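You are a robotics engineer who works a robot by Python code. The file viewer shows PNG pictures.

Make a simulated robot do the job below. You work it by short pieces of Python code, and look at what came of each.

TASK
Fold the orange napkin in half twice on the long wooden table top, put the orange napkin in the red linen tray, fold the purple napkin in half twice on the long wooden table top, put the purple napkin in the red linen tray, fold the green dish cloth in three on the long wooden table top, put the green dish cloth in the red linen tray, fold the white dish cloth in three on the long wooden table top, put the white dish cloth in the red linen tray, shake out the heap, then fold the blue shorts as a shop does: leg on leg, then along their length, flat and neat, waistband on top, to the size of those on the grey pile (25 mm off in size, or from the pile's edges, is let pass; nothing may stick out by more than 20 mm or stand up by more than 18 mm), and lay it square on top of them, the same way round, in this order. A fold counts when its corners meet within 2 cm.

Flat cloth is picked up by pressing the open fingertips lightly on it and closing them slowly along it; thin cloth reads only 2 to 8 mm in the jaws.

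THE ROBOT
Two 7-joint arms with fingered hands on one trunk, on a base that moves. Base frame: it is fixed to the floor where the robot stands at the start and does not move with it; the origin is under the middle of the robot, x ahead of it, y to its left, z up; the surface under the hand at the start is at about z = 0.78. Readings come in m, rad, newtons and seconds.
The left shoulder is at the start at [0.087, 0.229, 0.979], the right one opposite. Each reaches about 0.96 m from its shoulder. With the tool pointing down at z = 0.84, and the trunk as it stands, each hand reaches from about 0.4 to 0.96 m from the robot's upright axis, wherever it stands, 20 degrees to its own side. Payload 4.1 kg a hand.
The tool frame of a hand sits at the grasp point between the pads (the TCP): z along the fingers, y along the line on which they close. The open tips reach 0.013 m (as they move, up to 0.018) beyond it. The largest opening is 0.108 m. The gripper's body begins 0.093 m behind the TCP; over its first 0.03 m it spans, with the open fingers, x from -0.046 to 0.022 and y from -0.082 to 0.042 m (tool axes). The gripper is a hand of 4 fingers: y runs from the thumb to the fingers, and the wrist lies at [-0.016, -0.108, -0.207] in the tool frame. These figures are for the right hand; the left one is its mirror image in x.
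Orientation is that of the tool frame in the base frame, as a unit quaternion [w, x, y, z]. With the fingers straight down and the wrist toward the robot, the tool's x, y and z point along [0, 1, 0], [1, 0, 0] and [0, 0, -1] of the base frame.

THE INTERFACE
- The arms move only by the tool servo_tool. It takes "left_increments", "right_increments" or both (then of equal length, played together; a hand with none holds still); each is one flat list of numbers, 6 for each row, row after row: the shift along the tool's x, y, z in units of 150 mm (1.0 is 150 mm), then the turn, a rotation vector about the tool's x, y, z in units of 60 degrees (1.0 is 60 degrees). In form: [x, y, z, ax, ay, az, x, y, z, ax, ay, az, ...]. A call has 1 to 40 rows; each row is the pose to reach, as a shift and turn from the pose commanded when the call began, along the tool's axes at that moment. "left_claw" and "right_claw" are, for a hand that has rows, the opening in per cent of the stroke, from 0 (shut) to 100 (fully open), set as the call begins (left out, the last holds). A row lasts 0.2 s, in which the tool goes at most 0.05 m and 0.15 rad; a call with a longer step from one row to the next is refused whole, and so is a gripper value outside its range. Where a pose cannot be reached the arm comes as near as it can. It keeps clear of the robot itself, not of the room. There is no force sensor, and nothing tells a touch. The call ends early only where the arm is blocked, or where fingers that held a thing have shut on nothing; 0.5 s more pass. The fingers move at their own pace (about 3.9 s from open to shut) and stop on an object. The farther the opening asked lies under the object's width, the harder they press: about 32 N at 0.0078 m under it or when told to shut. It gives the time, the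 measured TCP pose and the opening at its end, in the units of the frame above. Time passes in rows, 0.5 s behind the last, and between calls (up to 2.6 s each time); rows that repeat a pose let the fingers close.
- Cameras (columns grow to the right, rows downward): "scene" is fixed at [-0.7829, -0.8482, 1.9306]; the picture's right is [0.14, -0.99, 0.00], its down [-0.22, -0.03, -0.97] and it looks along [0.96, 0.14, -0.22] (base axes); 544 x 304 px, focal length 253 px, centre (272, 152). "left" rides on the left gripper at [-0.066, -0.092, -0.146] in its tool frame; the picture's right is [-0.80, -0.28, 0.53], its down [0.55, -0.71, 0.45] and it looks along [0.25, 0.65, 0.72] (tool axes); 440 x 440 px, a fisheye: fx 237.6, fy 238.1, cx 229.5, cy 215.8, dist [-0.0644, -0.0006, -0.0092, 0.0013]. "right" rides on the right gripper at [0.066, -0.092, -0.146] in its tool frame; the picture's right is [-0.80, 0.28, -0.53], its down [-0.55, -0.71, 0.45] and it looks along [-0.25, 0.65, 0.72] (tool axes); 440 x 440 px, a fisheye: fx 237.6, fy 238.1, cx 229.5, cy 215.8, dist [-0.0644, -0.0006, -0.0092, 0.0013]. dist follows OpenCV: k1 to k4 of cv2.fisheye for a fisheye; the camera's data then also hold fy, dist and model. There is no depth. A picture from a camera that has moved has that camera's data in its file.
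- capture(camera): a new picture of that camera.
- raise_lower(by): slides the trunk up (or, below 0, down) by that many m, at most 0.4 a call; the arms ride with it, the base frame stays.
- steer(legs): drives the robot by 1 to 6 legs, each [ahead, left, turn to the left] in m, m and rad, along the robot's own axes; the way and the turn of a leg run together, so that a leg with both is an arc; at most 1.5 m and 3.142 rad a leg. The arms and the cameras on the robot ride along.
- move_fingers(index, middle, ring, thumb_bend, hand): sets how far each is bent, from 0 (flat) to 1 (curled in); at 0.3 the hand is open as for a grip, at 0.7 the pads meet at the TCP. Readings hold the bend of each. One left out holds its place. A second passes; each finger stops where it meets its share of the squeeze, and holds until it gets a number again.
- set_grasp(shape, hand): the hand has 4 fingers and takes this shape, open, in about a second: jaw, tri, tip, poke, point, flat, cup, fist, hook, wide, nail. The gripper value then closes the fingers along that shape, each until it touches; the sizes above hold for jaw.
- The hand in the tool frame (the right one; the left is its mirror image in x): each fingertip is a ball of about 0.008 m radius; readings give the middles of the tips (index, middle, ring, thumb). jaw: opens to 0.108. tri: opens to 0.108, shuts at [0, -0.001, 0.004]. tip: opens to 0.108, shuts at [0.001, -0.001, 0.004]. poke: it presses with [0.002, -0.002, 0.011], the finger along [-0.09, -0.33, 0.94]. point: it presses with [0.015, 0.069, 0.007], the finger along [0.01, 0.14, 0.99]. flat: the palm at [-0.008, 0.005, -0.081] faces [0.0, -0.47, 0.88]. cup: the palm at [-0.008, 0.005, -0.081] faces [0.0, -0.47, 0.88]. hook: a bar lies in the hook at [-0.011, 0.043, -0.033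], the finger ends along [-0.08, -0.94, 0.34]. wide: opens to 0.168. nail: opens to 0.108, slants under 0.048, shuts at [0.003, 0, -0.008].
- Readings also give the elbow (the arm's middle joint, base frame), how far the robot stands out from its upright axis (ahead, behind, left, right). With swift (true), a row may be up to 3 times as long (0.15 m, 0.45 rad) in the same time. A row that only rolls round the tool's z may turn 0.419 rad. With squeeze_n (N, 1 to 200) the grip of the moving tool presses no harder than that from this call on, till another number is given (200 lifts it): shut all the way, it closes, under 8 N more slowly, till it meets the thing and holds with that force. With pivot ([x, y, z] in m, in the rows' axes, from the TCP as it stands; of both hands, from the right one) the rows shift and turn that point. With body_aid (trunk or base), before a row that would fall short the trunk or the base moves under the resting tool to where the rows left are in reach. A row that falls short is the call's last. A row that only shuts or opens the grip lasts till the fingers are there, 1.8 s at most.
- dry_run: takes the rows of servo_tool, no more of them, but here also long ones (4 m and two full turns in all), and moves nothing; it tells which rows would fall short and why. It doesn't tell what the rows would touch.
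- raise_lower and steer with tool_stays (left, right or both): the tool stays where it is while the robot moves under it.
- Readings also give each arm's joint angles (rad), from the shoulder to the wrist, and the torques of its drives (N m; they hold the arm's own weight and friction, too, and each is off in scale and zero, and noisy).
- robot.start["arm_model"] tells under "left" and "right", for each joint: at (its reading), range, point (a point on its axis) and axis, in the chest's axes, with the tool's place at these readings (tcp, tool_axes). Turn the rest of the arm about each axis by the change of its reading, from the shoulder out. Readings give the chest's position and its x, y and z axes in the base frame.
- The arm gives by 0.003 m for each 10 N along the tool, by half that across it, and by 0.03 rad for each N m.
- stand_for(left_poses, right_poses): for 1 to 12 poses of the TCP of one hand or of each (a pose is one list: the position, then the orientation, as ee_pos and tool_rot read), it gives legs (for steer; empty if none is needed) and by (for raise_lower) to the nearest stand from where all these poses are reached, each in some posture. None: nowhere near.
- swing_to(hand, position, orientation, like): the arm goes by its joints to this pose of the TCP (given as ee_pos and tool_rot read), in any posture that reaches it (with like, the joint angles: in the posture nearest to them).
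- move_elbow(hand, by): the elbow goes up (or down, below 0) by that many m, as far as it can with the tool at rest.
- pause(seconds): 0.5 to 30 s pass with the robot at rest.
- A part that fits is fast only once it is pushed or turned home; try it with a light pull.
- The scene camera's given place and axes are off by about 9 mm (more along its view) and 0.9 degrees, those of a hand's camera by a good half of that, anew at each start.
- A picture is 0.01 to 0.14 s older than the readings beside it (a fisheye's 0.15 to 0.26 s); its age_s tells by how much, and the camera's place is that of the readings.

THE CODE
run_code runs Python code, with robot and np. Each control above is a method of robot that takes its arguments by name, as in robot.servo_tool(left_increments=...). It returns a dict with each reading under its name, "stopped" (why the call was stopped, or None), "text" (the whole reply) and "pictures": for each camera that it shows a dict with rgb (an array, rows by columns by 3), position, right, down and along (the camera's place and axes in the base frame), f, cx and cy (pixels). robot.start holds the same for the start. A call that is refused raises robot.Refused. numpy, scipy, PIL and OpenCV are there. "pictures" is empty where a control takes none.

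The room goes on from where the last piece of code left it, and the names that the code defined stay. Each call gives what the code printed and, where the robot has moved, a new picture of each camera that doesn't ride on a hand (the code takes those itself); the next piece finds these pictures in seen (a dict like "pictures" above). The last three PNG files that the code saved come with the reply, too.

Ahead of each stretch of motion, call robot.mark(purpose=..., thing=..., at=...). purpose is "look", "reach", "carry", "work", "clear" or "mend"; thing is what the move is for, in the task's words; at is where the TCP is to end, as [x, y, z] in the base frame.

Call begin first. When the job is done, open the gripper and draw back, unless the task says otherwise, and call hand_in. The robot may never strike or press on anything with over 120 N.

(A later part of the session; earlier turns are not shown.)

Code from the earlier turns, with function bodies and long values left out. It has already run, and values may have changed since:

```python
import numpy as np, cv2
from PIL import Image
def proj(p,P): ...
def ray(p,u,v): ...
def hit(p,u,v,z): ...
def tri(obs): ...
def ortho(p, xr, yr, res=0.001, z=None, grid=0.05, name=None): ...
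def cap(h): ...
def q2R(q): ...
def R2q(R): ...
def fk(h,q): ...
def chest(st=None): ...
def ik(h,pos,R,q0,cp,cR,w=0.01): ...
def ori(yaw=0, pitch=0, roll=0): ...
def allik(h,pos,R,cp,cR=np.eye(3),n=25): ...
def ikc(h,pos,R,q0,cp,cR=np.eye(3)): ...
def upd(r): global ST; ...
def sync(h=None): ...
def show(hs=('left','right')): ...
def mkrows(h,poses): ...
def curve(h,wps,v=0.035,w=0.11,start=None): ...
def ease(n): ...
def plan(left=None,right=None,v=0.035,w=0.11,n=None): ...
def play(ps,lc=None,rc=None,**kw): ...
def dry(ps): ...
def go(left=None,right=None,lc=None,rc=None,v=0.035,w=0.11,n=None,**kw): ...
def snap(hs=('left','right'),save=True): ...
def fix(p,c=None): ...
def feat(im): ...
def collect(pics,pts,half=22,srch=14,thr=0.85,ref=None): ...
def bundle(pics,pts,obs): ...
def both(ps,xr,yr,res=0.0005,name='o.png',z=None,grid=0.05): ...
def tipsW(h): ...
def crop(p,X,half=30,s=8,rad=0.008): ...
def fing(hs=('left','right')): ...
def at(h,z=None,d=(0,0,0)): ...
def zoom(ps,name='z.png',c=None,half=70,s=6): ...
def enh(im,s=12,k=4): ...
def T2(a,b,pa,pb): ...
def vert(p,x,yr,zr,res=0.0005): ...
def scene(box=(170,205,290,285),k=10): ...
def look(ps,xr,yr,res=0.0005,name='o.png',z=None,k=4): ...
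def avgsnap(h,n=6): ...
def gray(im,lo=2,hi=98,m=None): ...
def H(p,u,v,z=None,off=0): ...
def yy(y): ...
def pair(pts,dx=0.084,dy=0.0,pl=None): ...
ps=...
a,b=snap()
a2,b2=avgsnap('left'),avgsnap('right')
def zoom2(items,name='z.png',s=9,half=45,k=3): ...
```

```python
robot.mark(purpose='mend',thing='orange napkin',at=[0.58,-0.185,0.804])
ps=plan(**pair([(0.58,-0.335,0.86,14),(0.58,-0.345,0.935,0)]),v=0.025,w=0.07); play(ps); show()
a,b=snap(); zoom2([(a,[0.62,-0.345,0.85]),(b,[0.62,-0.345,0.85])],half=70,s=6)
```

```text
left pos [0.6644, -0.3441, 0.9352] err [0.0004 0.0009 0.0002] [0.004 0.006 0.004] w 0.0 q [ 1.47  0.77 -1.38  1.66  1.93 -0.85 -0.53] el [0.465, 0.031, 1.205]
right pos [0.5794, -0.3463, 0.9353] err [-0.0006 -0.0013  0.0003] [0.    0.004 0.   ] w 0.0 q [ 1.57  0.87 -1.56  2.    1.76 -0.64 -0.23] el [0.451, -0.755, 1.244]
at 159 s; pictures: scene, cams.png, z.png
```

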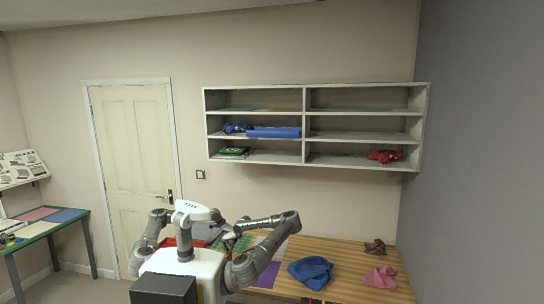

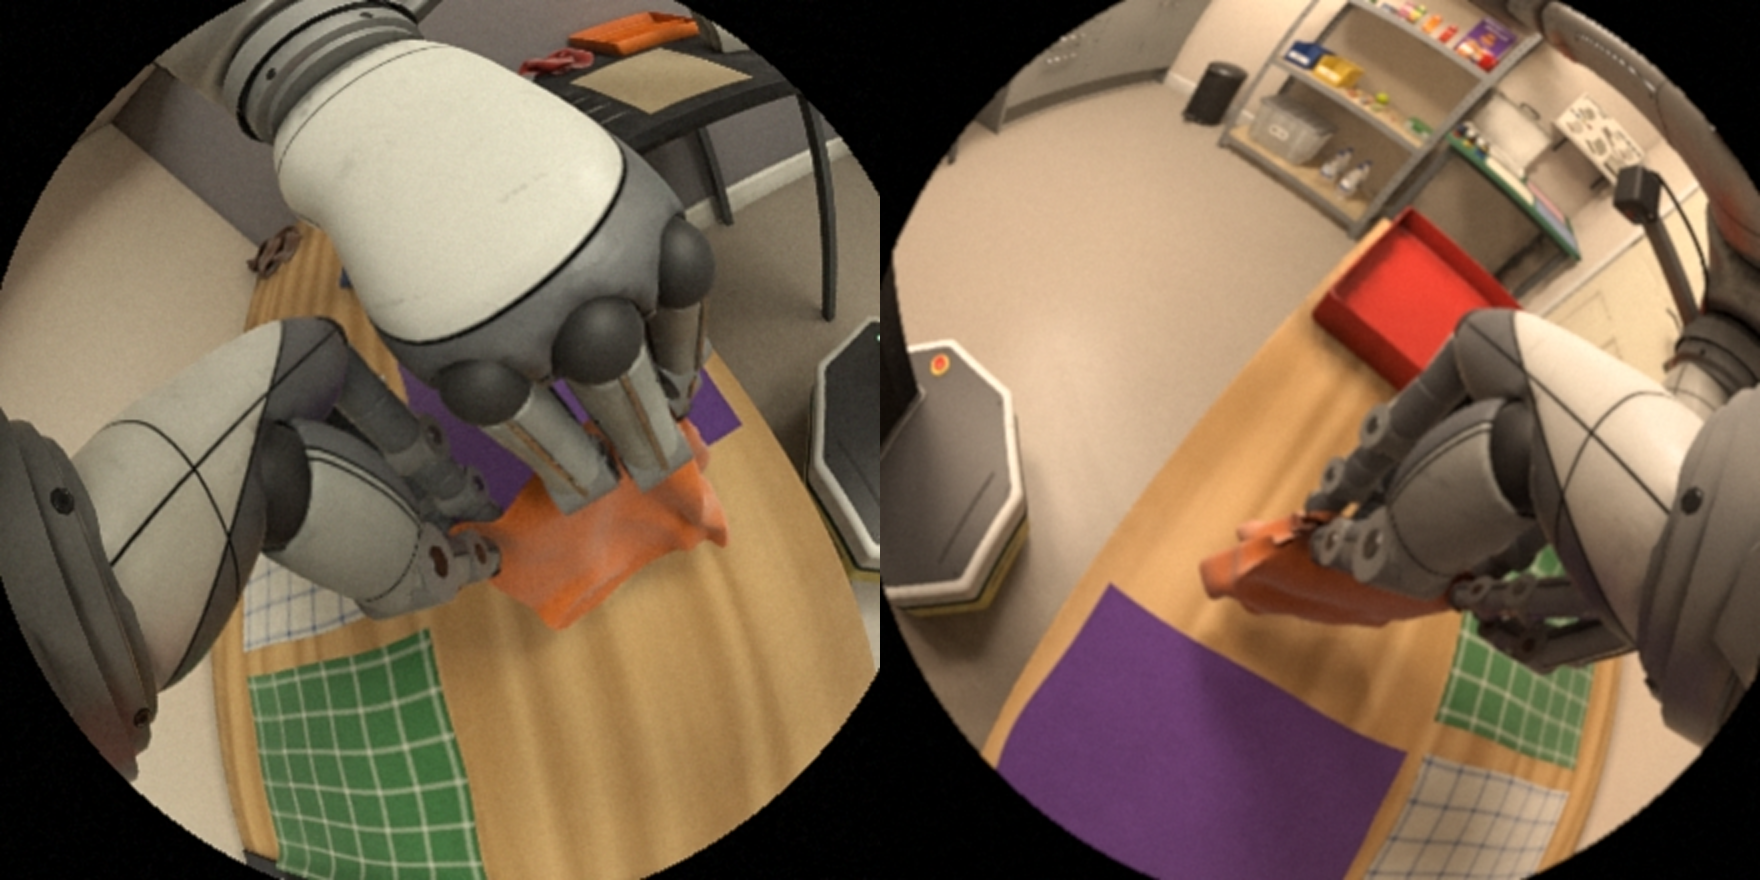

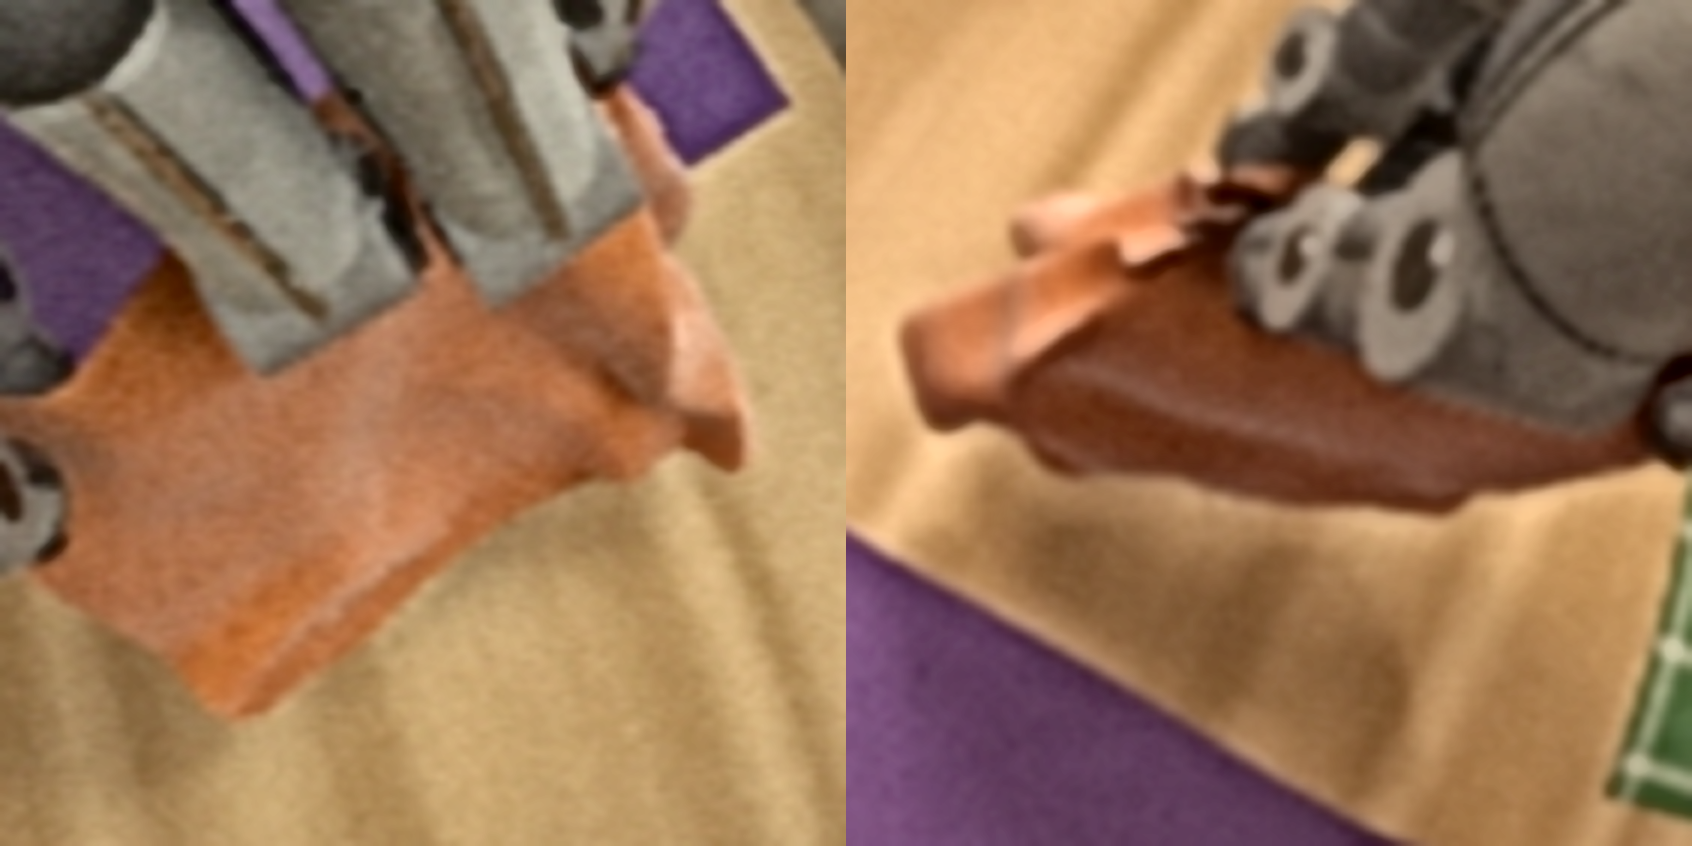

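```python
ps=plan(**pair([(0.58,-0.335,0.918,-16),(0.58,-0.29,0.885,-25),(0.58,-0.235,0.838,-26),(0.58,-0.185,0.804,-26)]),v=0.02,w=0.07); dry(ps); play(ps); show()
a,b=snap(); look([a,b],(0.50,0.76),(-0.40,-0.08),k=3,res=0.0004)
```

```text
every row is in reach
left fingertips at the last pose, as now bent (base frame): [[0.655, -0.19, 0.801], [0.673, -0.189, 0.802], [0.691, -0.186, 0.805], [0.663, -0.177, 0.797]]
right fingertips at the last pose, as now bent (base frame): [[0.571, -0.186, 0.801], [0.591, -0.186, 0.801], [0.608, -0.183, 0.804], [0.58, -0.197, 0.807]]
left pos [0.6638, -0.1846, 0.8041] err [-0.0002  0.0004  0.0001] [-0.     0.002  0.001] w 0.0 q [ 0.87  0.89 -0.92  1.37  2.31 -1.01 -1.39] el [0.372, 0.127, 1.044]
right pos [0.58, -0.1847, 0.8046] err [0.     0.0003 0.0006] [ 0.004 -0.001 -0.004] w 0.0 q [ 1.63  0.14 -1.73  1.39  1.67 -0.91 -0.03] el [0.484, -0.492, 1.183]
at 165 s; pictures: scene, cams.png, o.png
```

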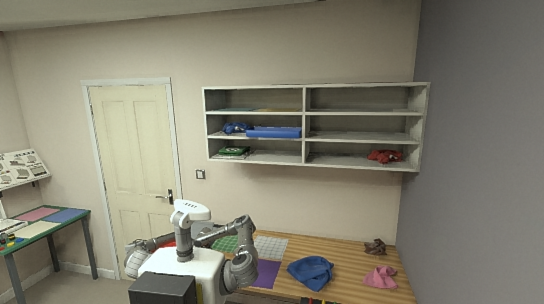

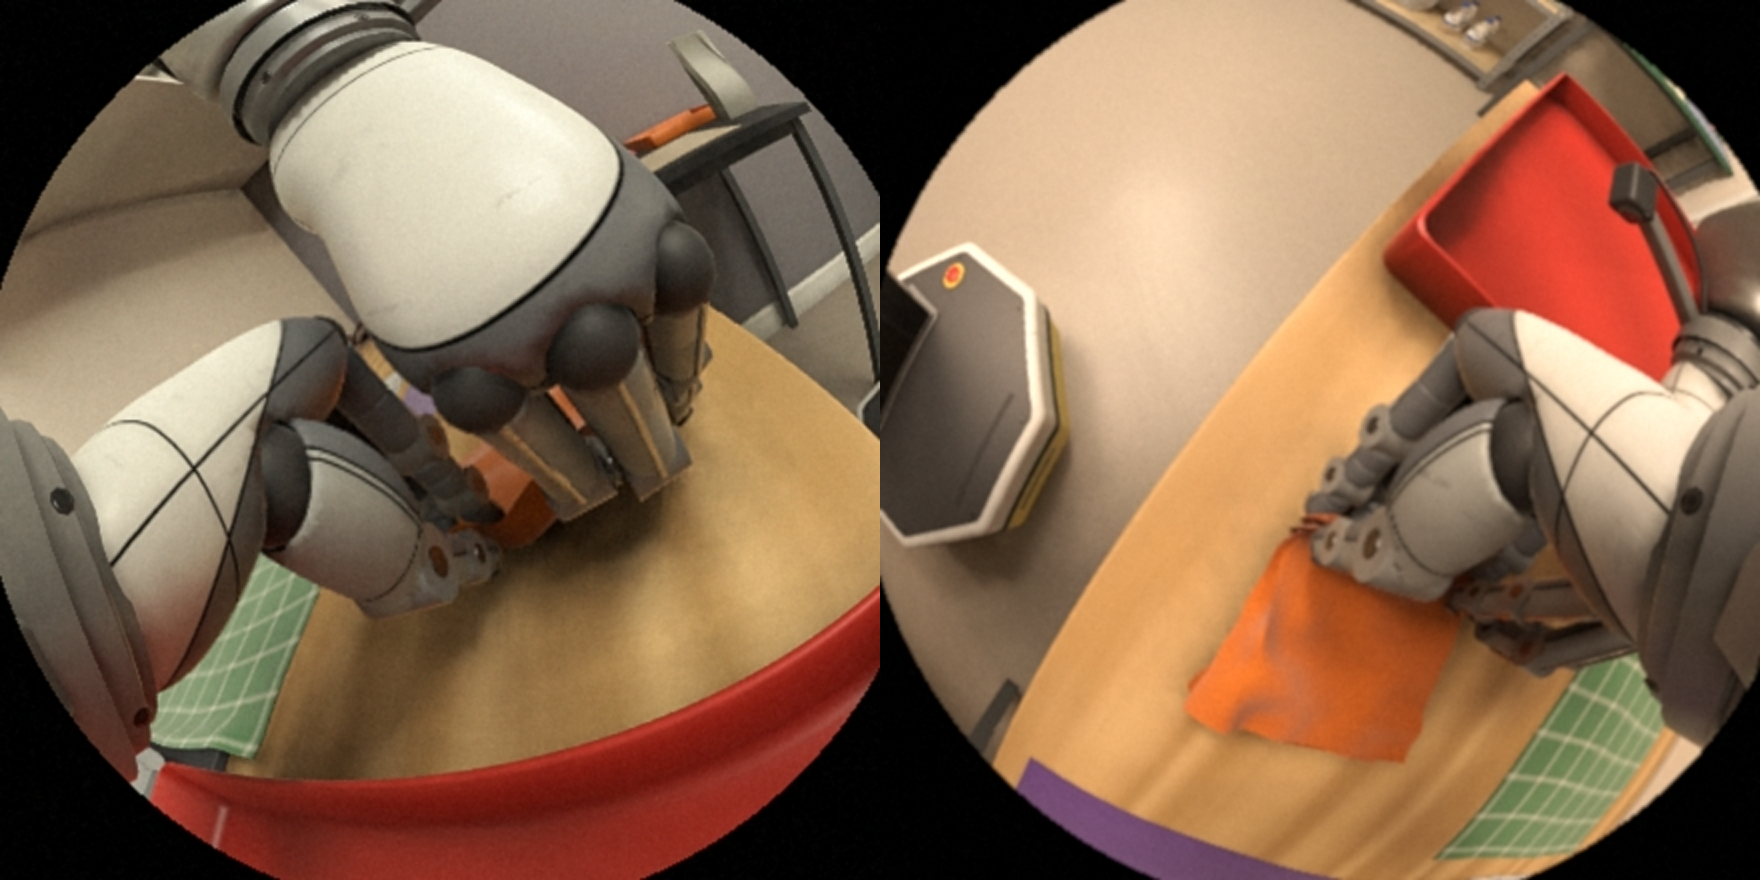

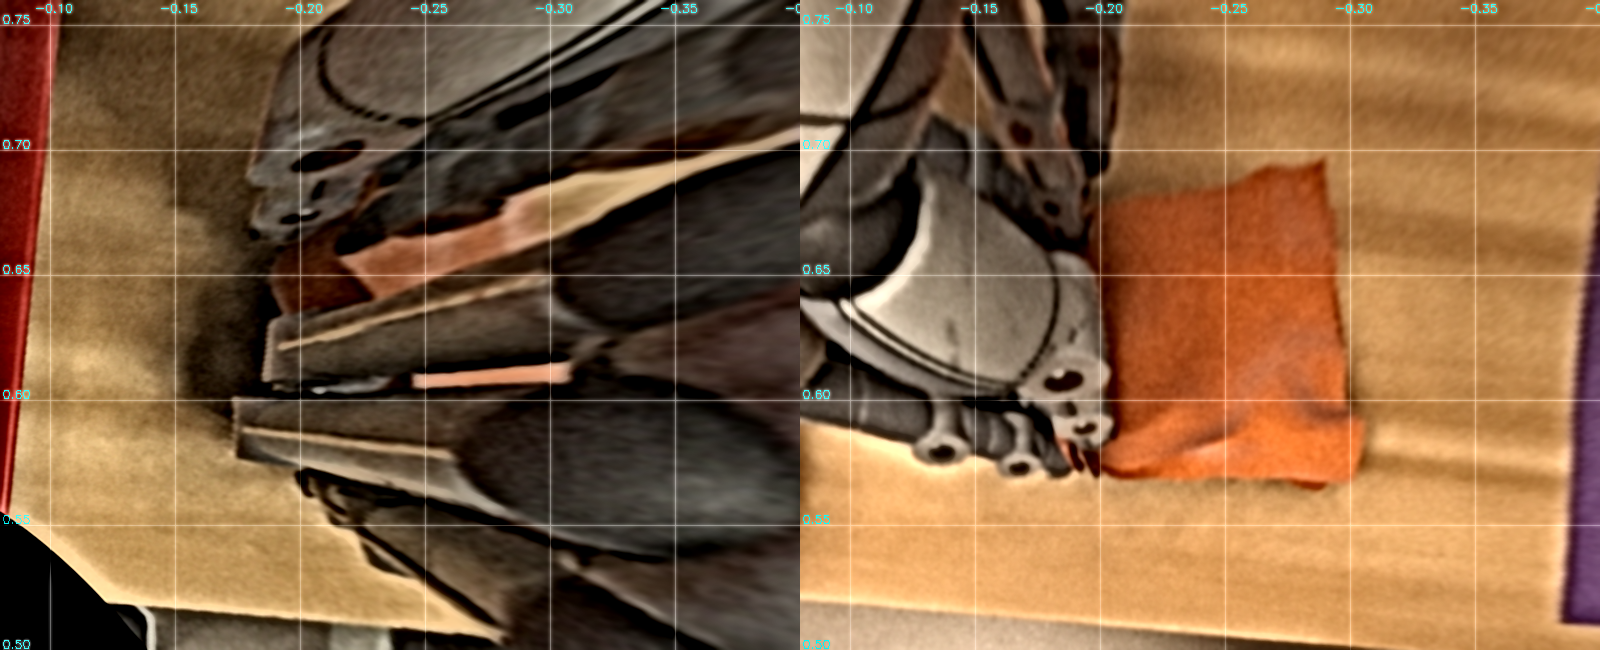

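```python
robot.mark(purpose='clear',thing='orange napkin',at=[0.58,-0.25,0.88])
go(left=[at('left',d=(0,0,0.008))],right=[at('right',d=(0,0,0.008))],n=4,lc=30,rc=30)
go(left=[([0.668,-0.175,0.85],ori(-90,16)),([0.70,-0.15,0.875],ori(-90,0))],right=[([0.578,-0.19,0.85],ori(90,-16)),([0.60,-0.30,0.885],ori(90,0))],v=0.025,lc=40,rc=40); show()
a,b=snap(); a2,b2=avgsnap('left'),avgsnap('right'); look([a2,b2],(0.50,0.76),(-0.40,-0.08),k=4,res=0.0004)
```

```text
left pos [0.7001, -0.1495, 0.875] err [0.0001 0.0005 0.    ] [-0.006  0.002  0.006] w 0.0439 q [ 1.21  0.96 -1.18  1.48  2.01 -1.07 -0.97] el [0.412, 0.117, 1.147]
right pos [0.5999, -0.2997, 0.8852] err [-0.0001  0.0003  0.0002] [ 0.008 -0.     0.   ] w 0.0418 q [ 1.52  0.7  -1.58  1.85  1.69 -0.61 -0.22] el [0.475, -0.706, 1.206]
at 168 s; pictures: scene, cams.png, o.png
```

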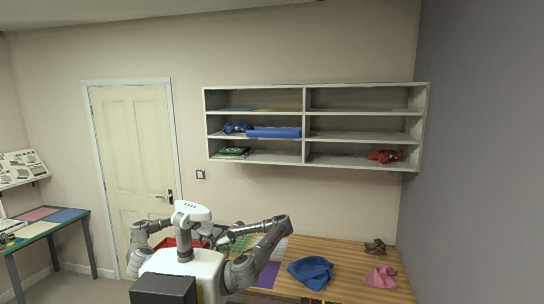

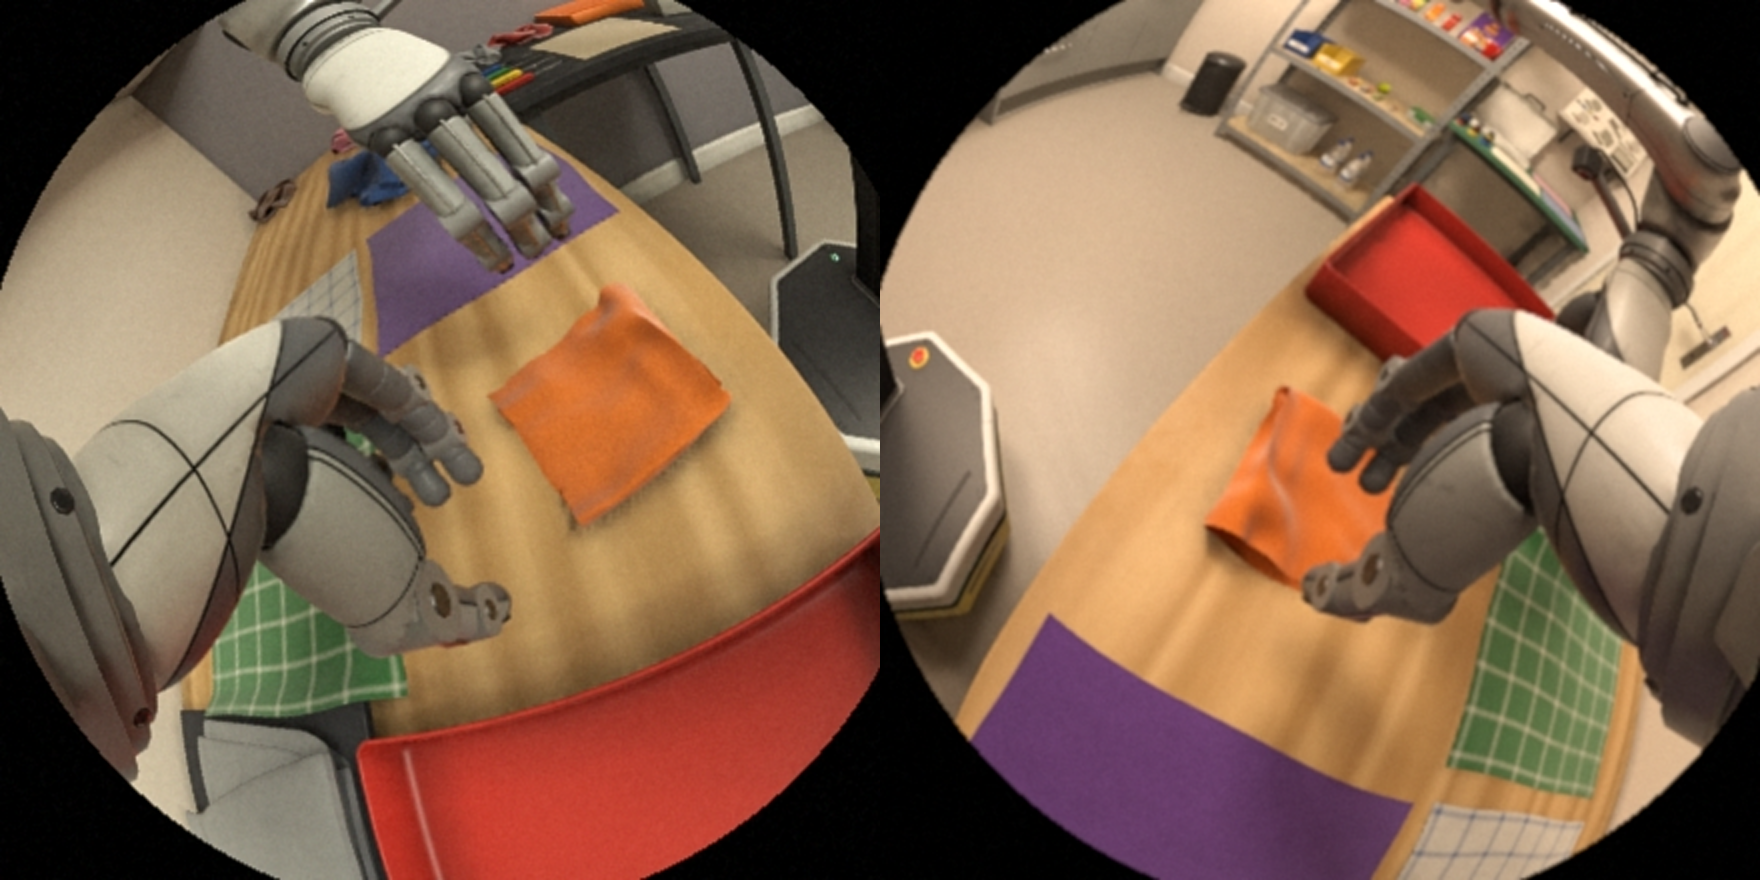

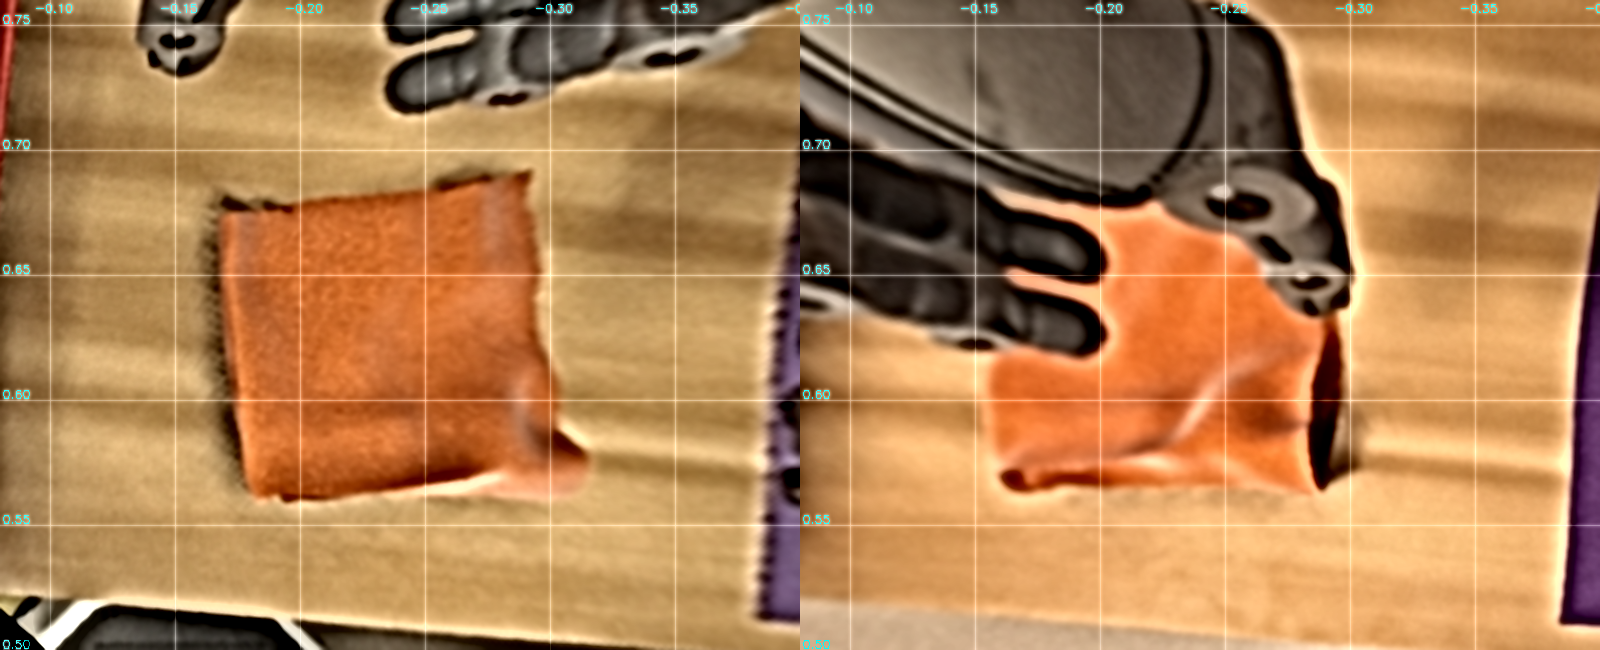

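```python
robot.mark(purpose='look',thing='orange napkin',at=[0.78,-0.33,0.845])
ps=plan(right=[([0.70,-0.34,0.875],ori(97,22)),([0.775,-0.335,0.842],ori(105,45))],v=0.03,w=0.12); dry(ps)
```

```text
right hand would fall short: row 7, 8, 9 (row 7: the arm is stretched; short by 0.008 m and 0.052 rad; no clear posture reaches the last pose from here; it does with the base 0.1 m ahead and 0.0 to the left and the trunk moved by -0.15; with body_aid the robot looks for a place from which the rows are in reach)
right fingertips at the last pose, as now bent (base frame): [[0.76, -0.315, 0.86], [0.779, -0.31, 0.86], [0.796, -0.307, 0.863], [0.783, -0.352, 0.819]]
at 168 s; pictures: scene
```

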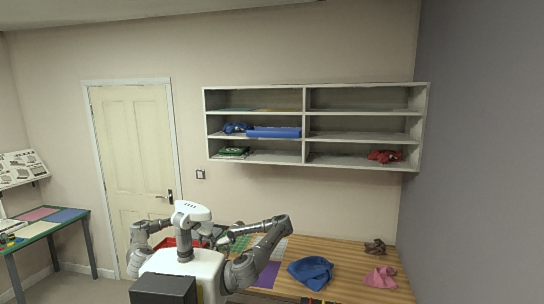

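```python
ps=plan(right=[([0.69,-0.32,0.875],ori(88,22)),([0.755,-0.30,0.84],ori(86,45))],v=0.03,w=0.12); r=dry(ps)
if 'every row' in r['text']:
    play(ps); show(['right']); b2=avgsnap('right',8); Image.fromarray(cv2.resize(b2['rgb'],(880,880),interpolation=cv2.INTER_CUBIC)).save('cams.png')
    zoom2([(b2,[0.665,-0.29,0.785])],half=45,s=12)
```

```text
every row is in reach
right fingertips at the last pose, as now bent (base frame): [[0.748, -0.276, 0.858], [0.767, -0.277, 0.858], [0.784, -0.28, 0.861], [0.757, -0.319, 0.817]]
right pos [0.755, -0.3, 0.8399] err [ 0.      0.     -0.0001] [-0.001  0.    -0.004] w 0.0418 q [ 1.    0.37 -0.71  0.87  2.31 -1.01 -1.51] el [0.444, -0.648, 1.004]
at 171 s; pictures: scene, cams.png, z.png
```

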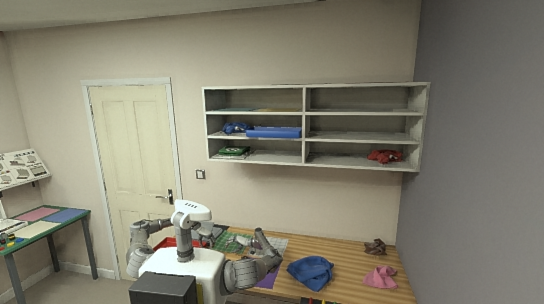

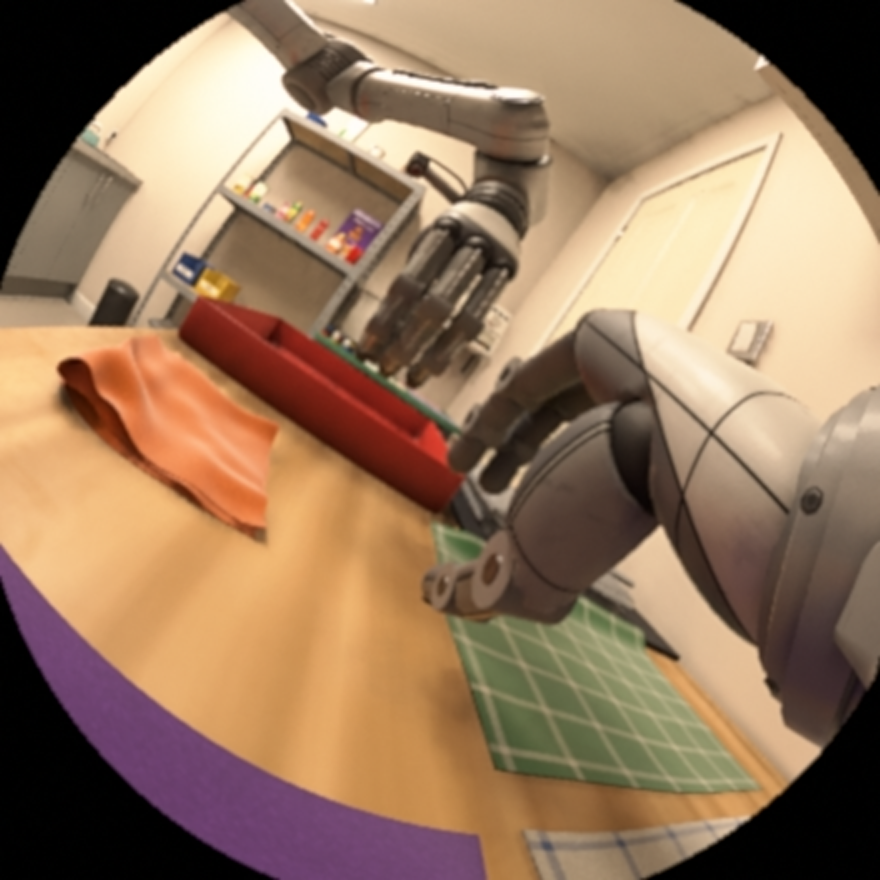

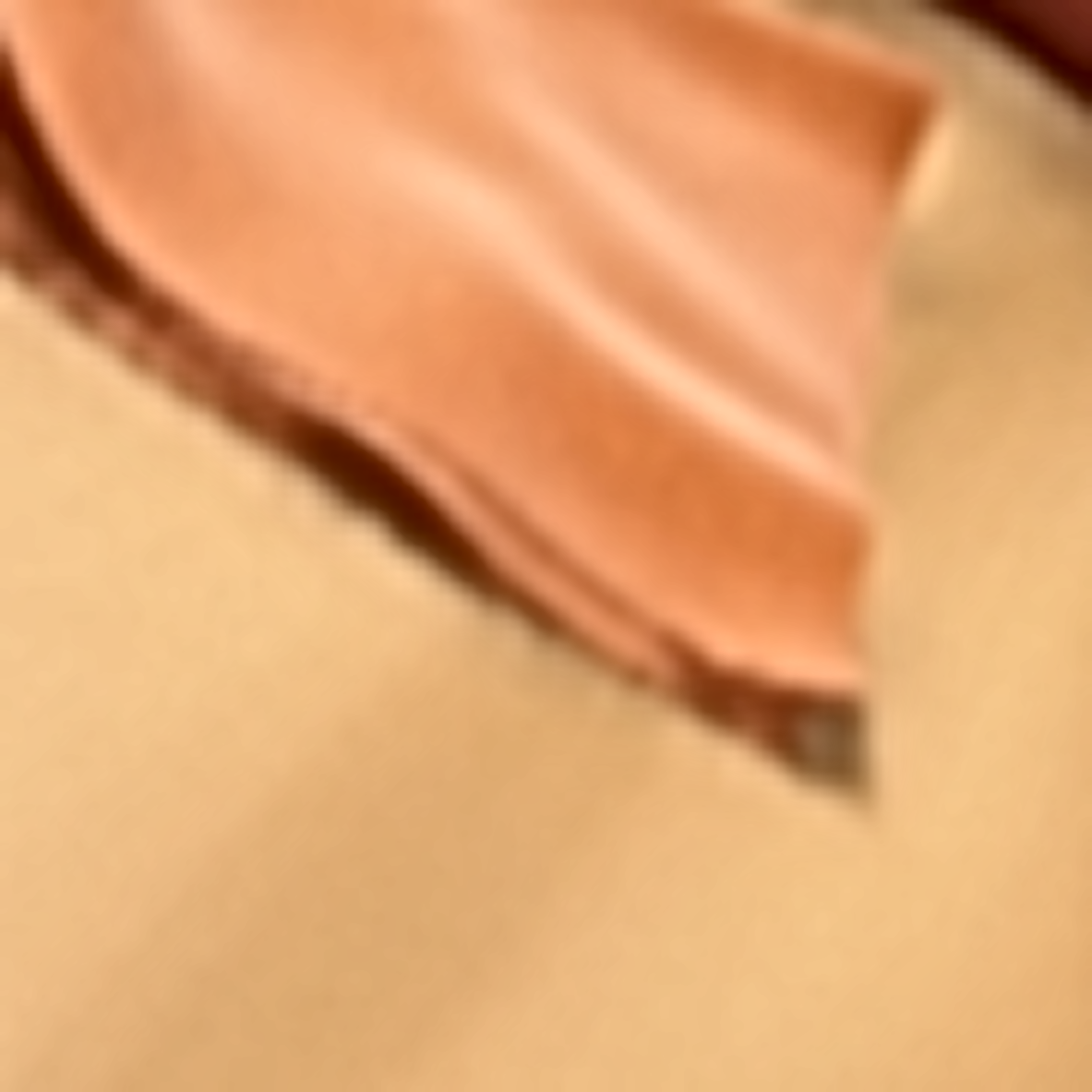

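```python
def zpx(p,c,u,v,half=45,s=12):
    uv=proj(fix(p),np.array(c)); return uv[0]+(u+0.5)/s-0.5-half, uv[1]+(v+0.5)/s-0.5-half
c=[0.665,-0.29,0.785]
print(tri([(fix(b2),*zpx(b2,c,862,690)),(fix(a2),488/2-.25,397/2-.25)]))
for u,v,z in [(675,682,0.783),(675,682,0.785),(792,757,0.781),(865,808,0.78)]:
    print(hit(fix(b2),*zpx(b2,c,u,v),z))
im=ortho(fix(b2),(0.62,0.72),(-0.32,-0.24),0.0001,z=0.781,grid=0.01); Image.fromarray(im).save('o.png')
```

```text
(array([ 0.6902, -0.2847,  0.7863]), [np.float64(6.446727570174e-05), np.float64(6.446727570174337e-05)])
[ 0.6778 -0.2931  0.783 ]
[ 0.6778 -0.2969  0.785 ]
[ 0.6879 -0.2896  0.781 ]
[ 0.6944 -0.2887  0.78  ]
at 171 s; pictures: o.png
```

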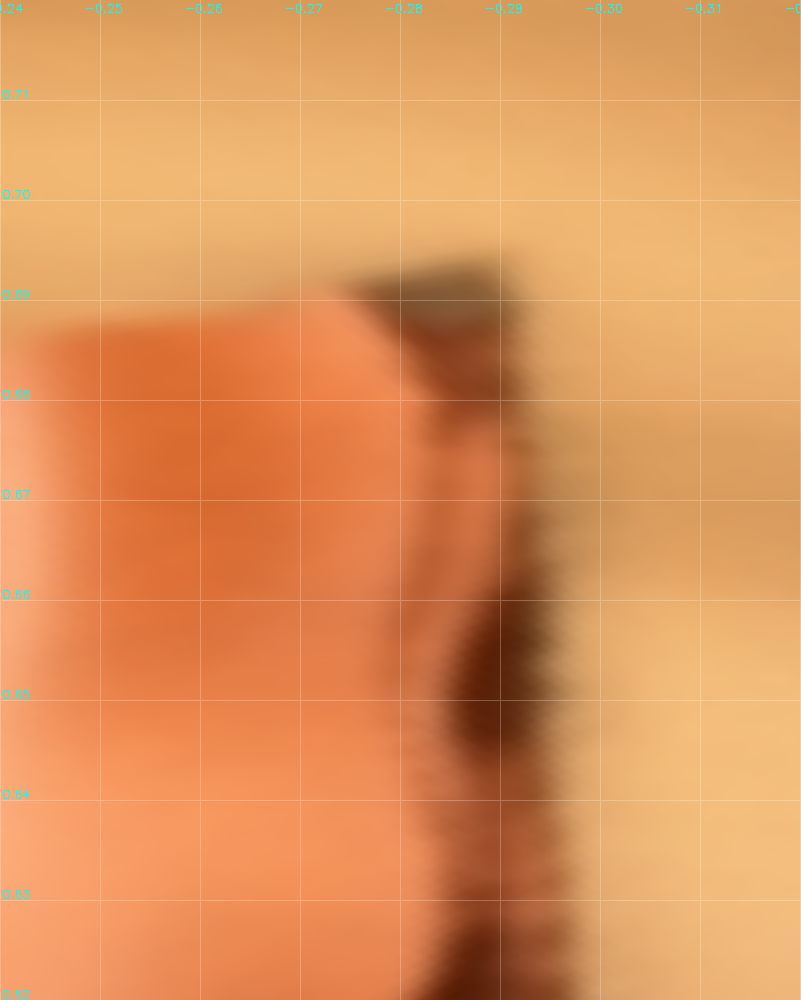

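```python
robot.mark(purpose='reach',thing='orange napkin',at=[0.615,-0.181,0.791])
ps=plan(left=[([0.625,-0.175,0.84],ori(-84,1.5)),[0.615,-0.181,0.812],[0.615,-0.181,0.791]],right=[([0.70,-0.42,0.90],ori(65,20)),([0.62,-0.60,0.91],ori(20,0))],v=0.03,w=0.13); dry(ps)
play(ps,lc=37); show()
a0,=snap(['left'],save=False)
go(left=[at('left')],n=7,lc=0,squeeze_n=15); show(['left']); fing(['left'])
a,b=snap(); zoom([a0,a])
```

```text
every row is in reach
left fingertips at the last pose, as now bent (base frame): [[0.61, -0.211, 0.788], [0.627, -0.209, 0.788], [0.646, -0.207, 0.792], [0.614, -0.151, 0.788]]
right fingertips at the last pose, as now bent (base frame): [[0.643, -0.581, 0.905], [0.65, -0.599, 0.905], [0.657, -0.616, 0.908], [0.592, -0.613, 0.906]]
left pos [0.6149, -0.1823, 0.7939] err [-0.0001 -0.0013  0.0029] [-0.     0.005 -0.001] w 0.0388 q [ 1.07  1.04 -1.32  1.83  1.76 -0.73 -0.67] el [0.378, 0.151, 1.116]
right pos [0.6196, -0.5997, 0.9086] err [-0.0004  0.0003 -0.0014] [ 0.004 -0.005 -0.001] w 0.0418 q [ 0.59  1.01 -0.6   2.21  0.81 -1.33  0.72] el [0.29, -0.886, 1.016]
left pos [0.6154, -0.1826, 0.7944] err [ 0.0004 -0.0016  0.0034] [ 0.004  0.004 -0.001] w 0.0 q [ 1.07  1.04 -1.32  1.83  1.76 -0.73 -0.66] el [0.378, 0.151, 1.117]
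left w 0.0 bend [0.7, 0.72, 0.72, 0.7] tips [[-0.0018, 0.0032, 0.0043], [0.009, 0.001, 0.0035], [0.0271, -0.0003, 0.0004], [0.0001, -0.0117, 0.0052]] tq [18.59, 8.26, 7.62, 1.67, -0.54, 0.23, 0.12]
at 179 s; pictures: scene, cams.png, z.png
```

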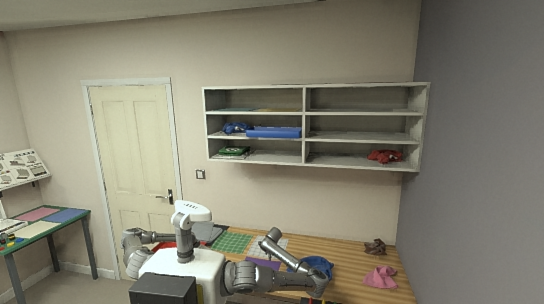

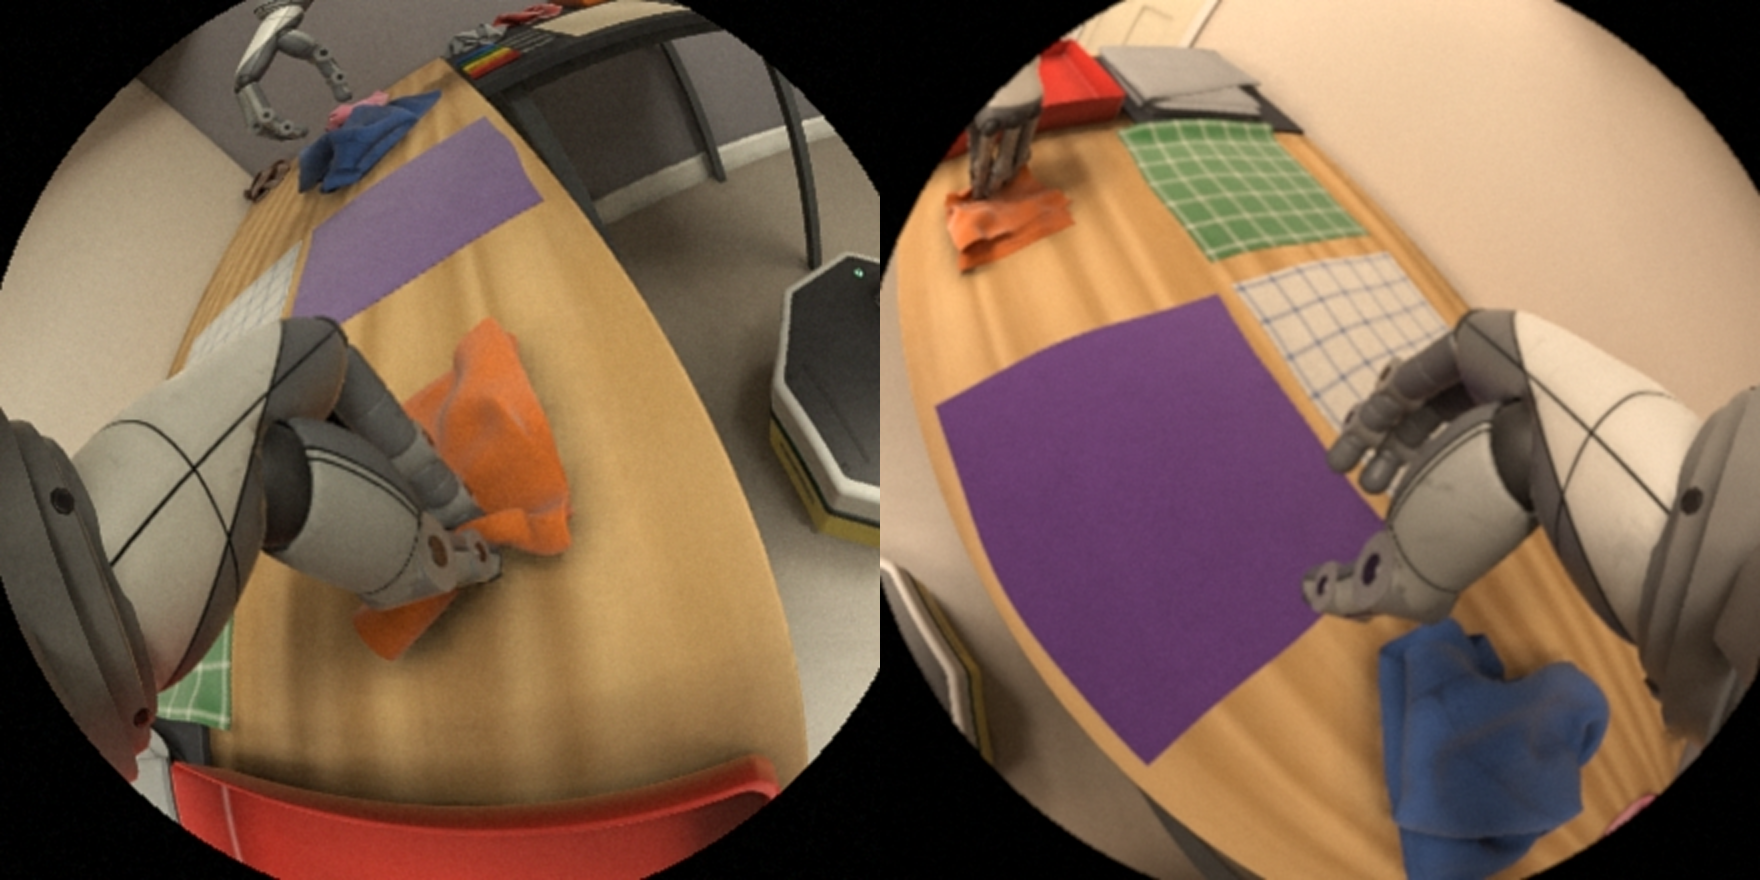

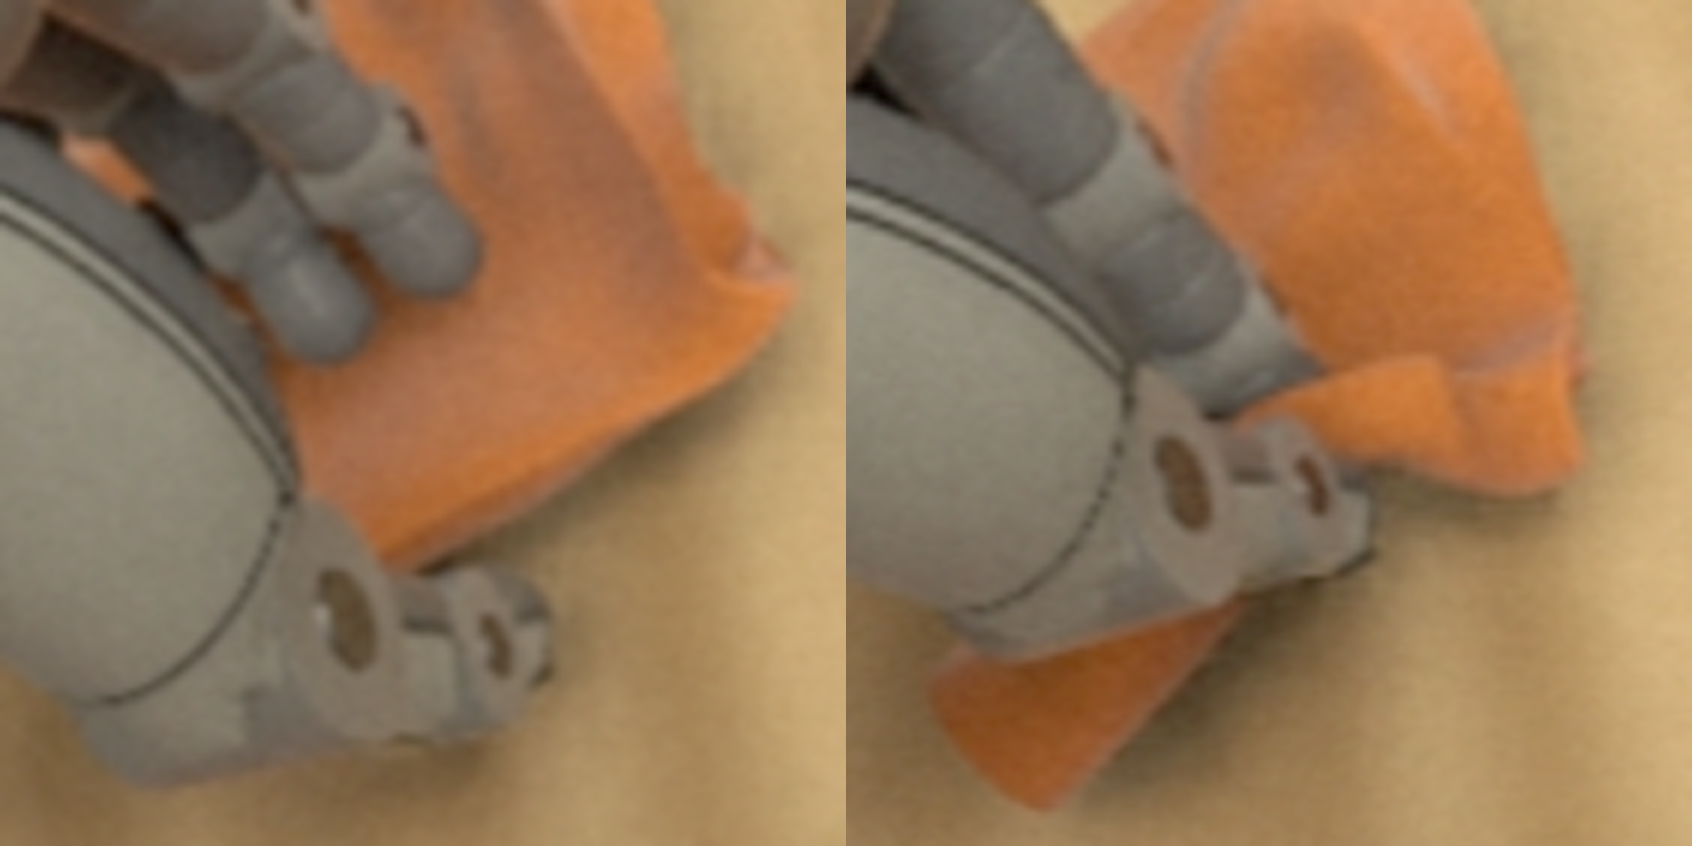

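```python
robot.mark(purpose='carry',thing='orange napkin',at=[0.70,0.155,0.81])
ps=plan(left=[([0.617,-0.183,0.83],ori(-84,8)),([0.63,-0.19,0.915],ori(-75,25))],v=0.022,w=0.08); play(ps)
a,b=snap(); fing(['left']); zoom2([(a,[0.63,-0.22,0.87]),(b,[0.63,-0.2,0.87])],half=60,s=7)
```

```text
left w 0.0 bend [0.7, 0.72, 0.72, 0.7] tips [[-0.0018, 0.0032, 0.0043], [0.009, 0.001, 0.0035], [0.0271, -0.0003, 0.0004], [0.0001, -0.0117, 0.0052]] tq [19.71, 9.79, 10.81, 2.21, -0.26, 0.85, 0.12]
at 181 s; pictures: scene, cams.png, z.png
```

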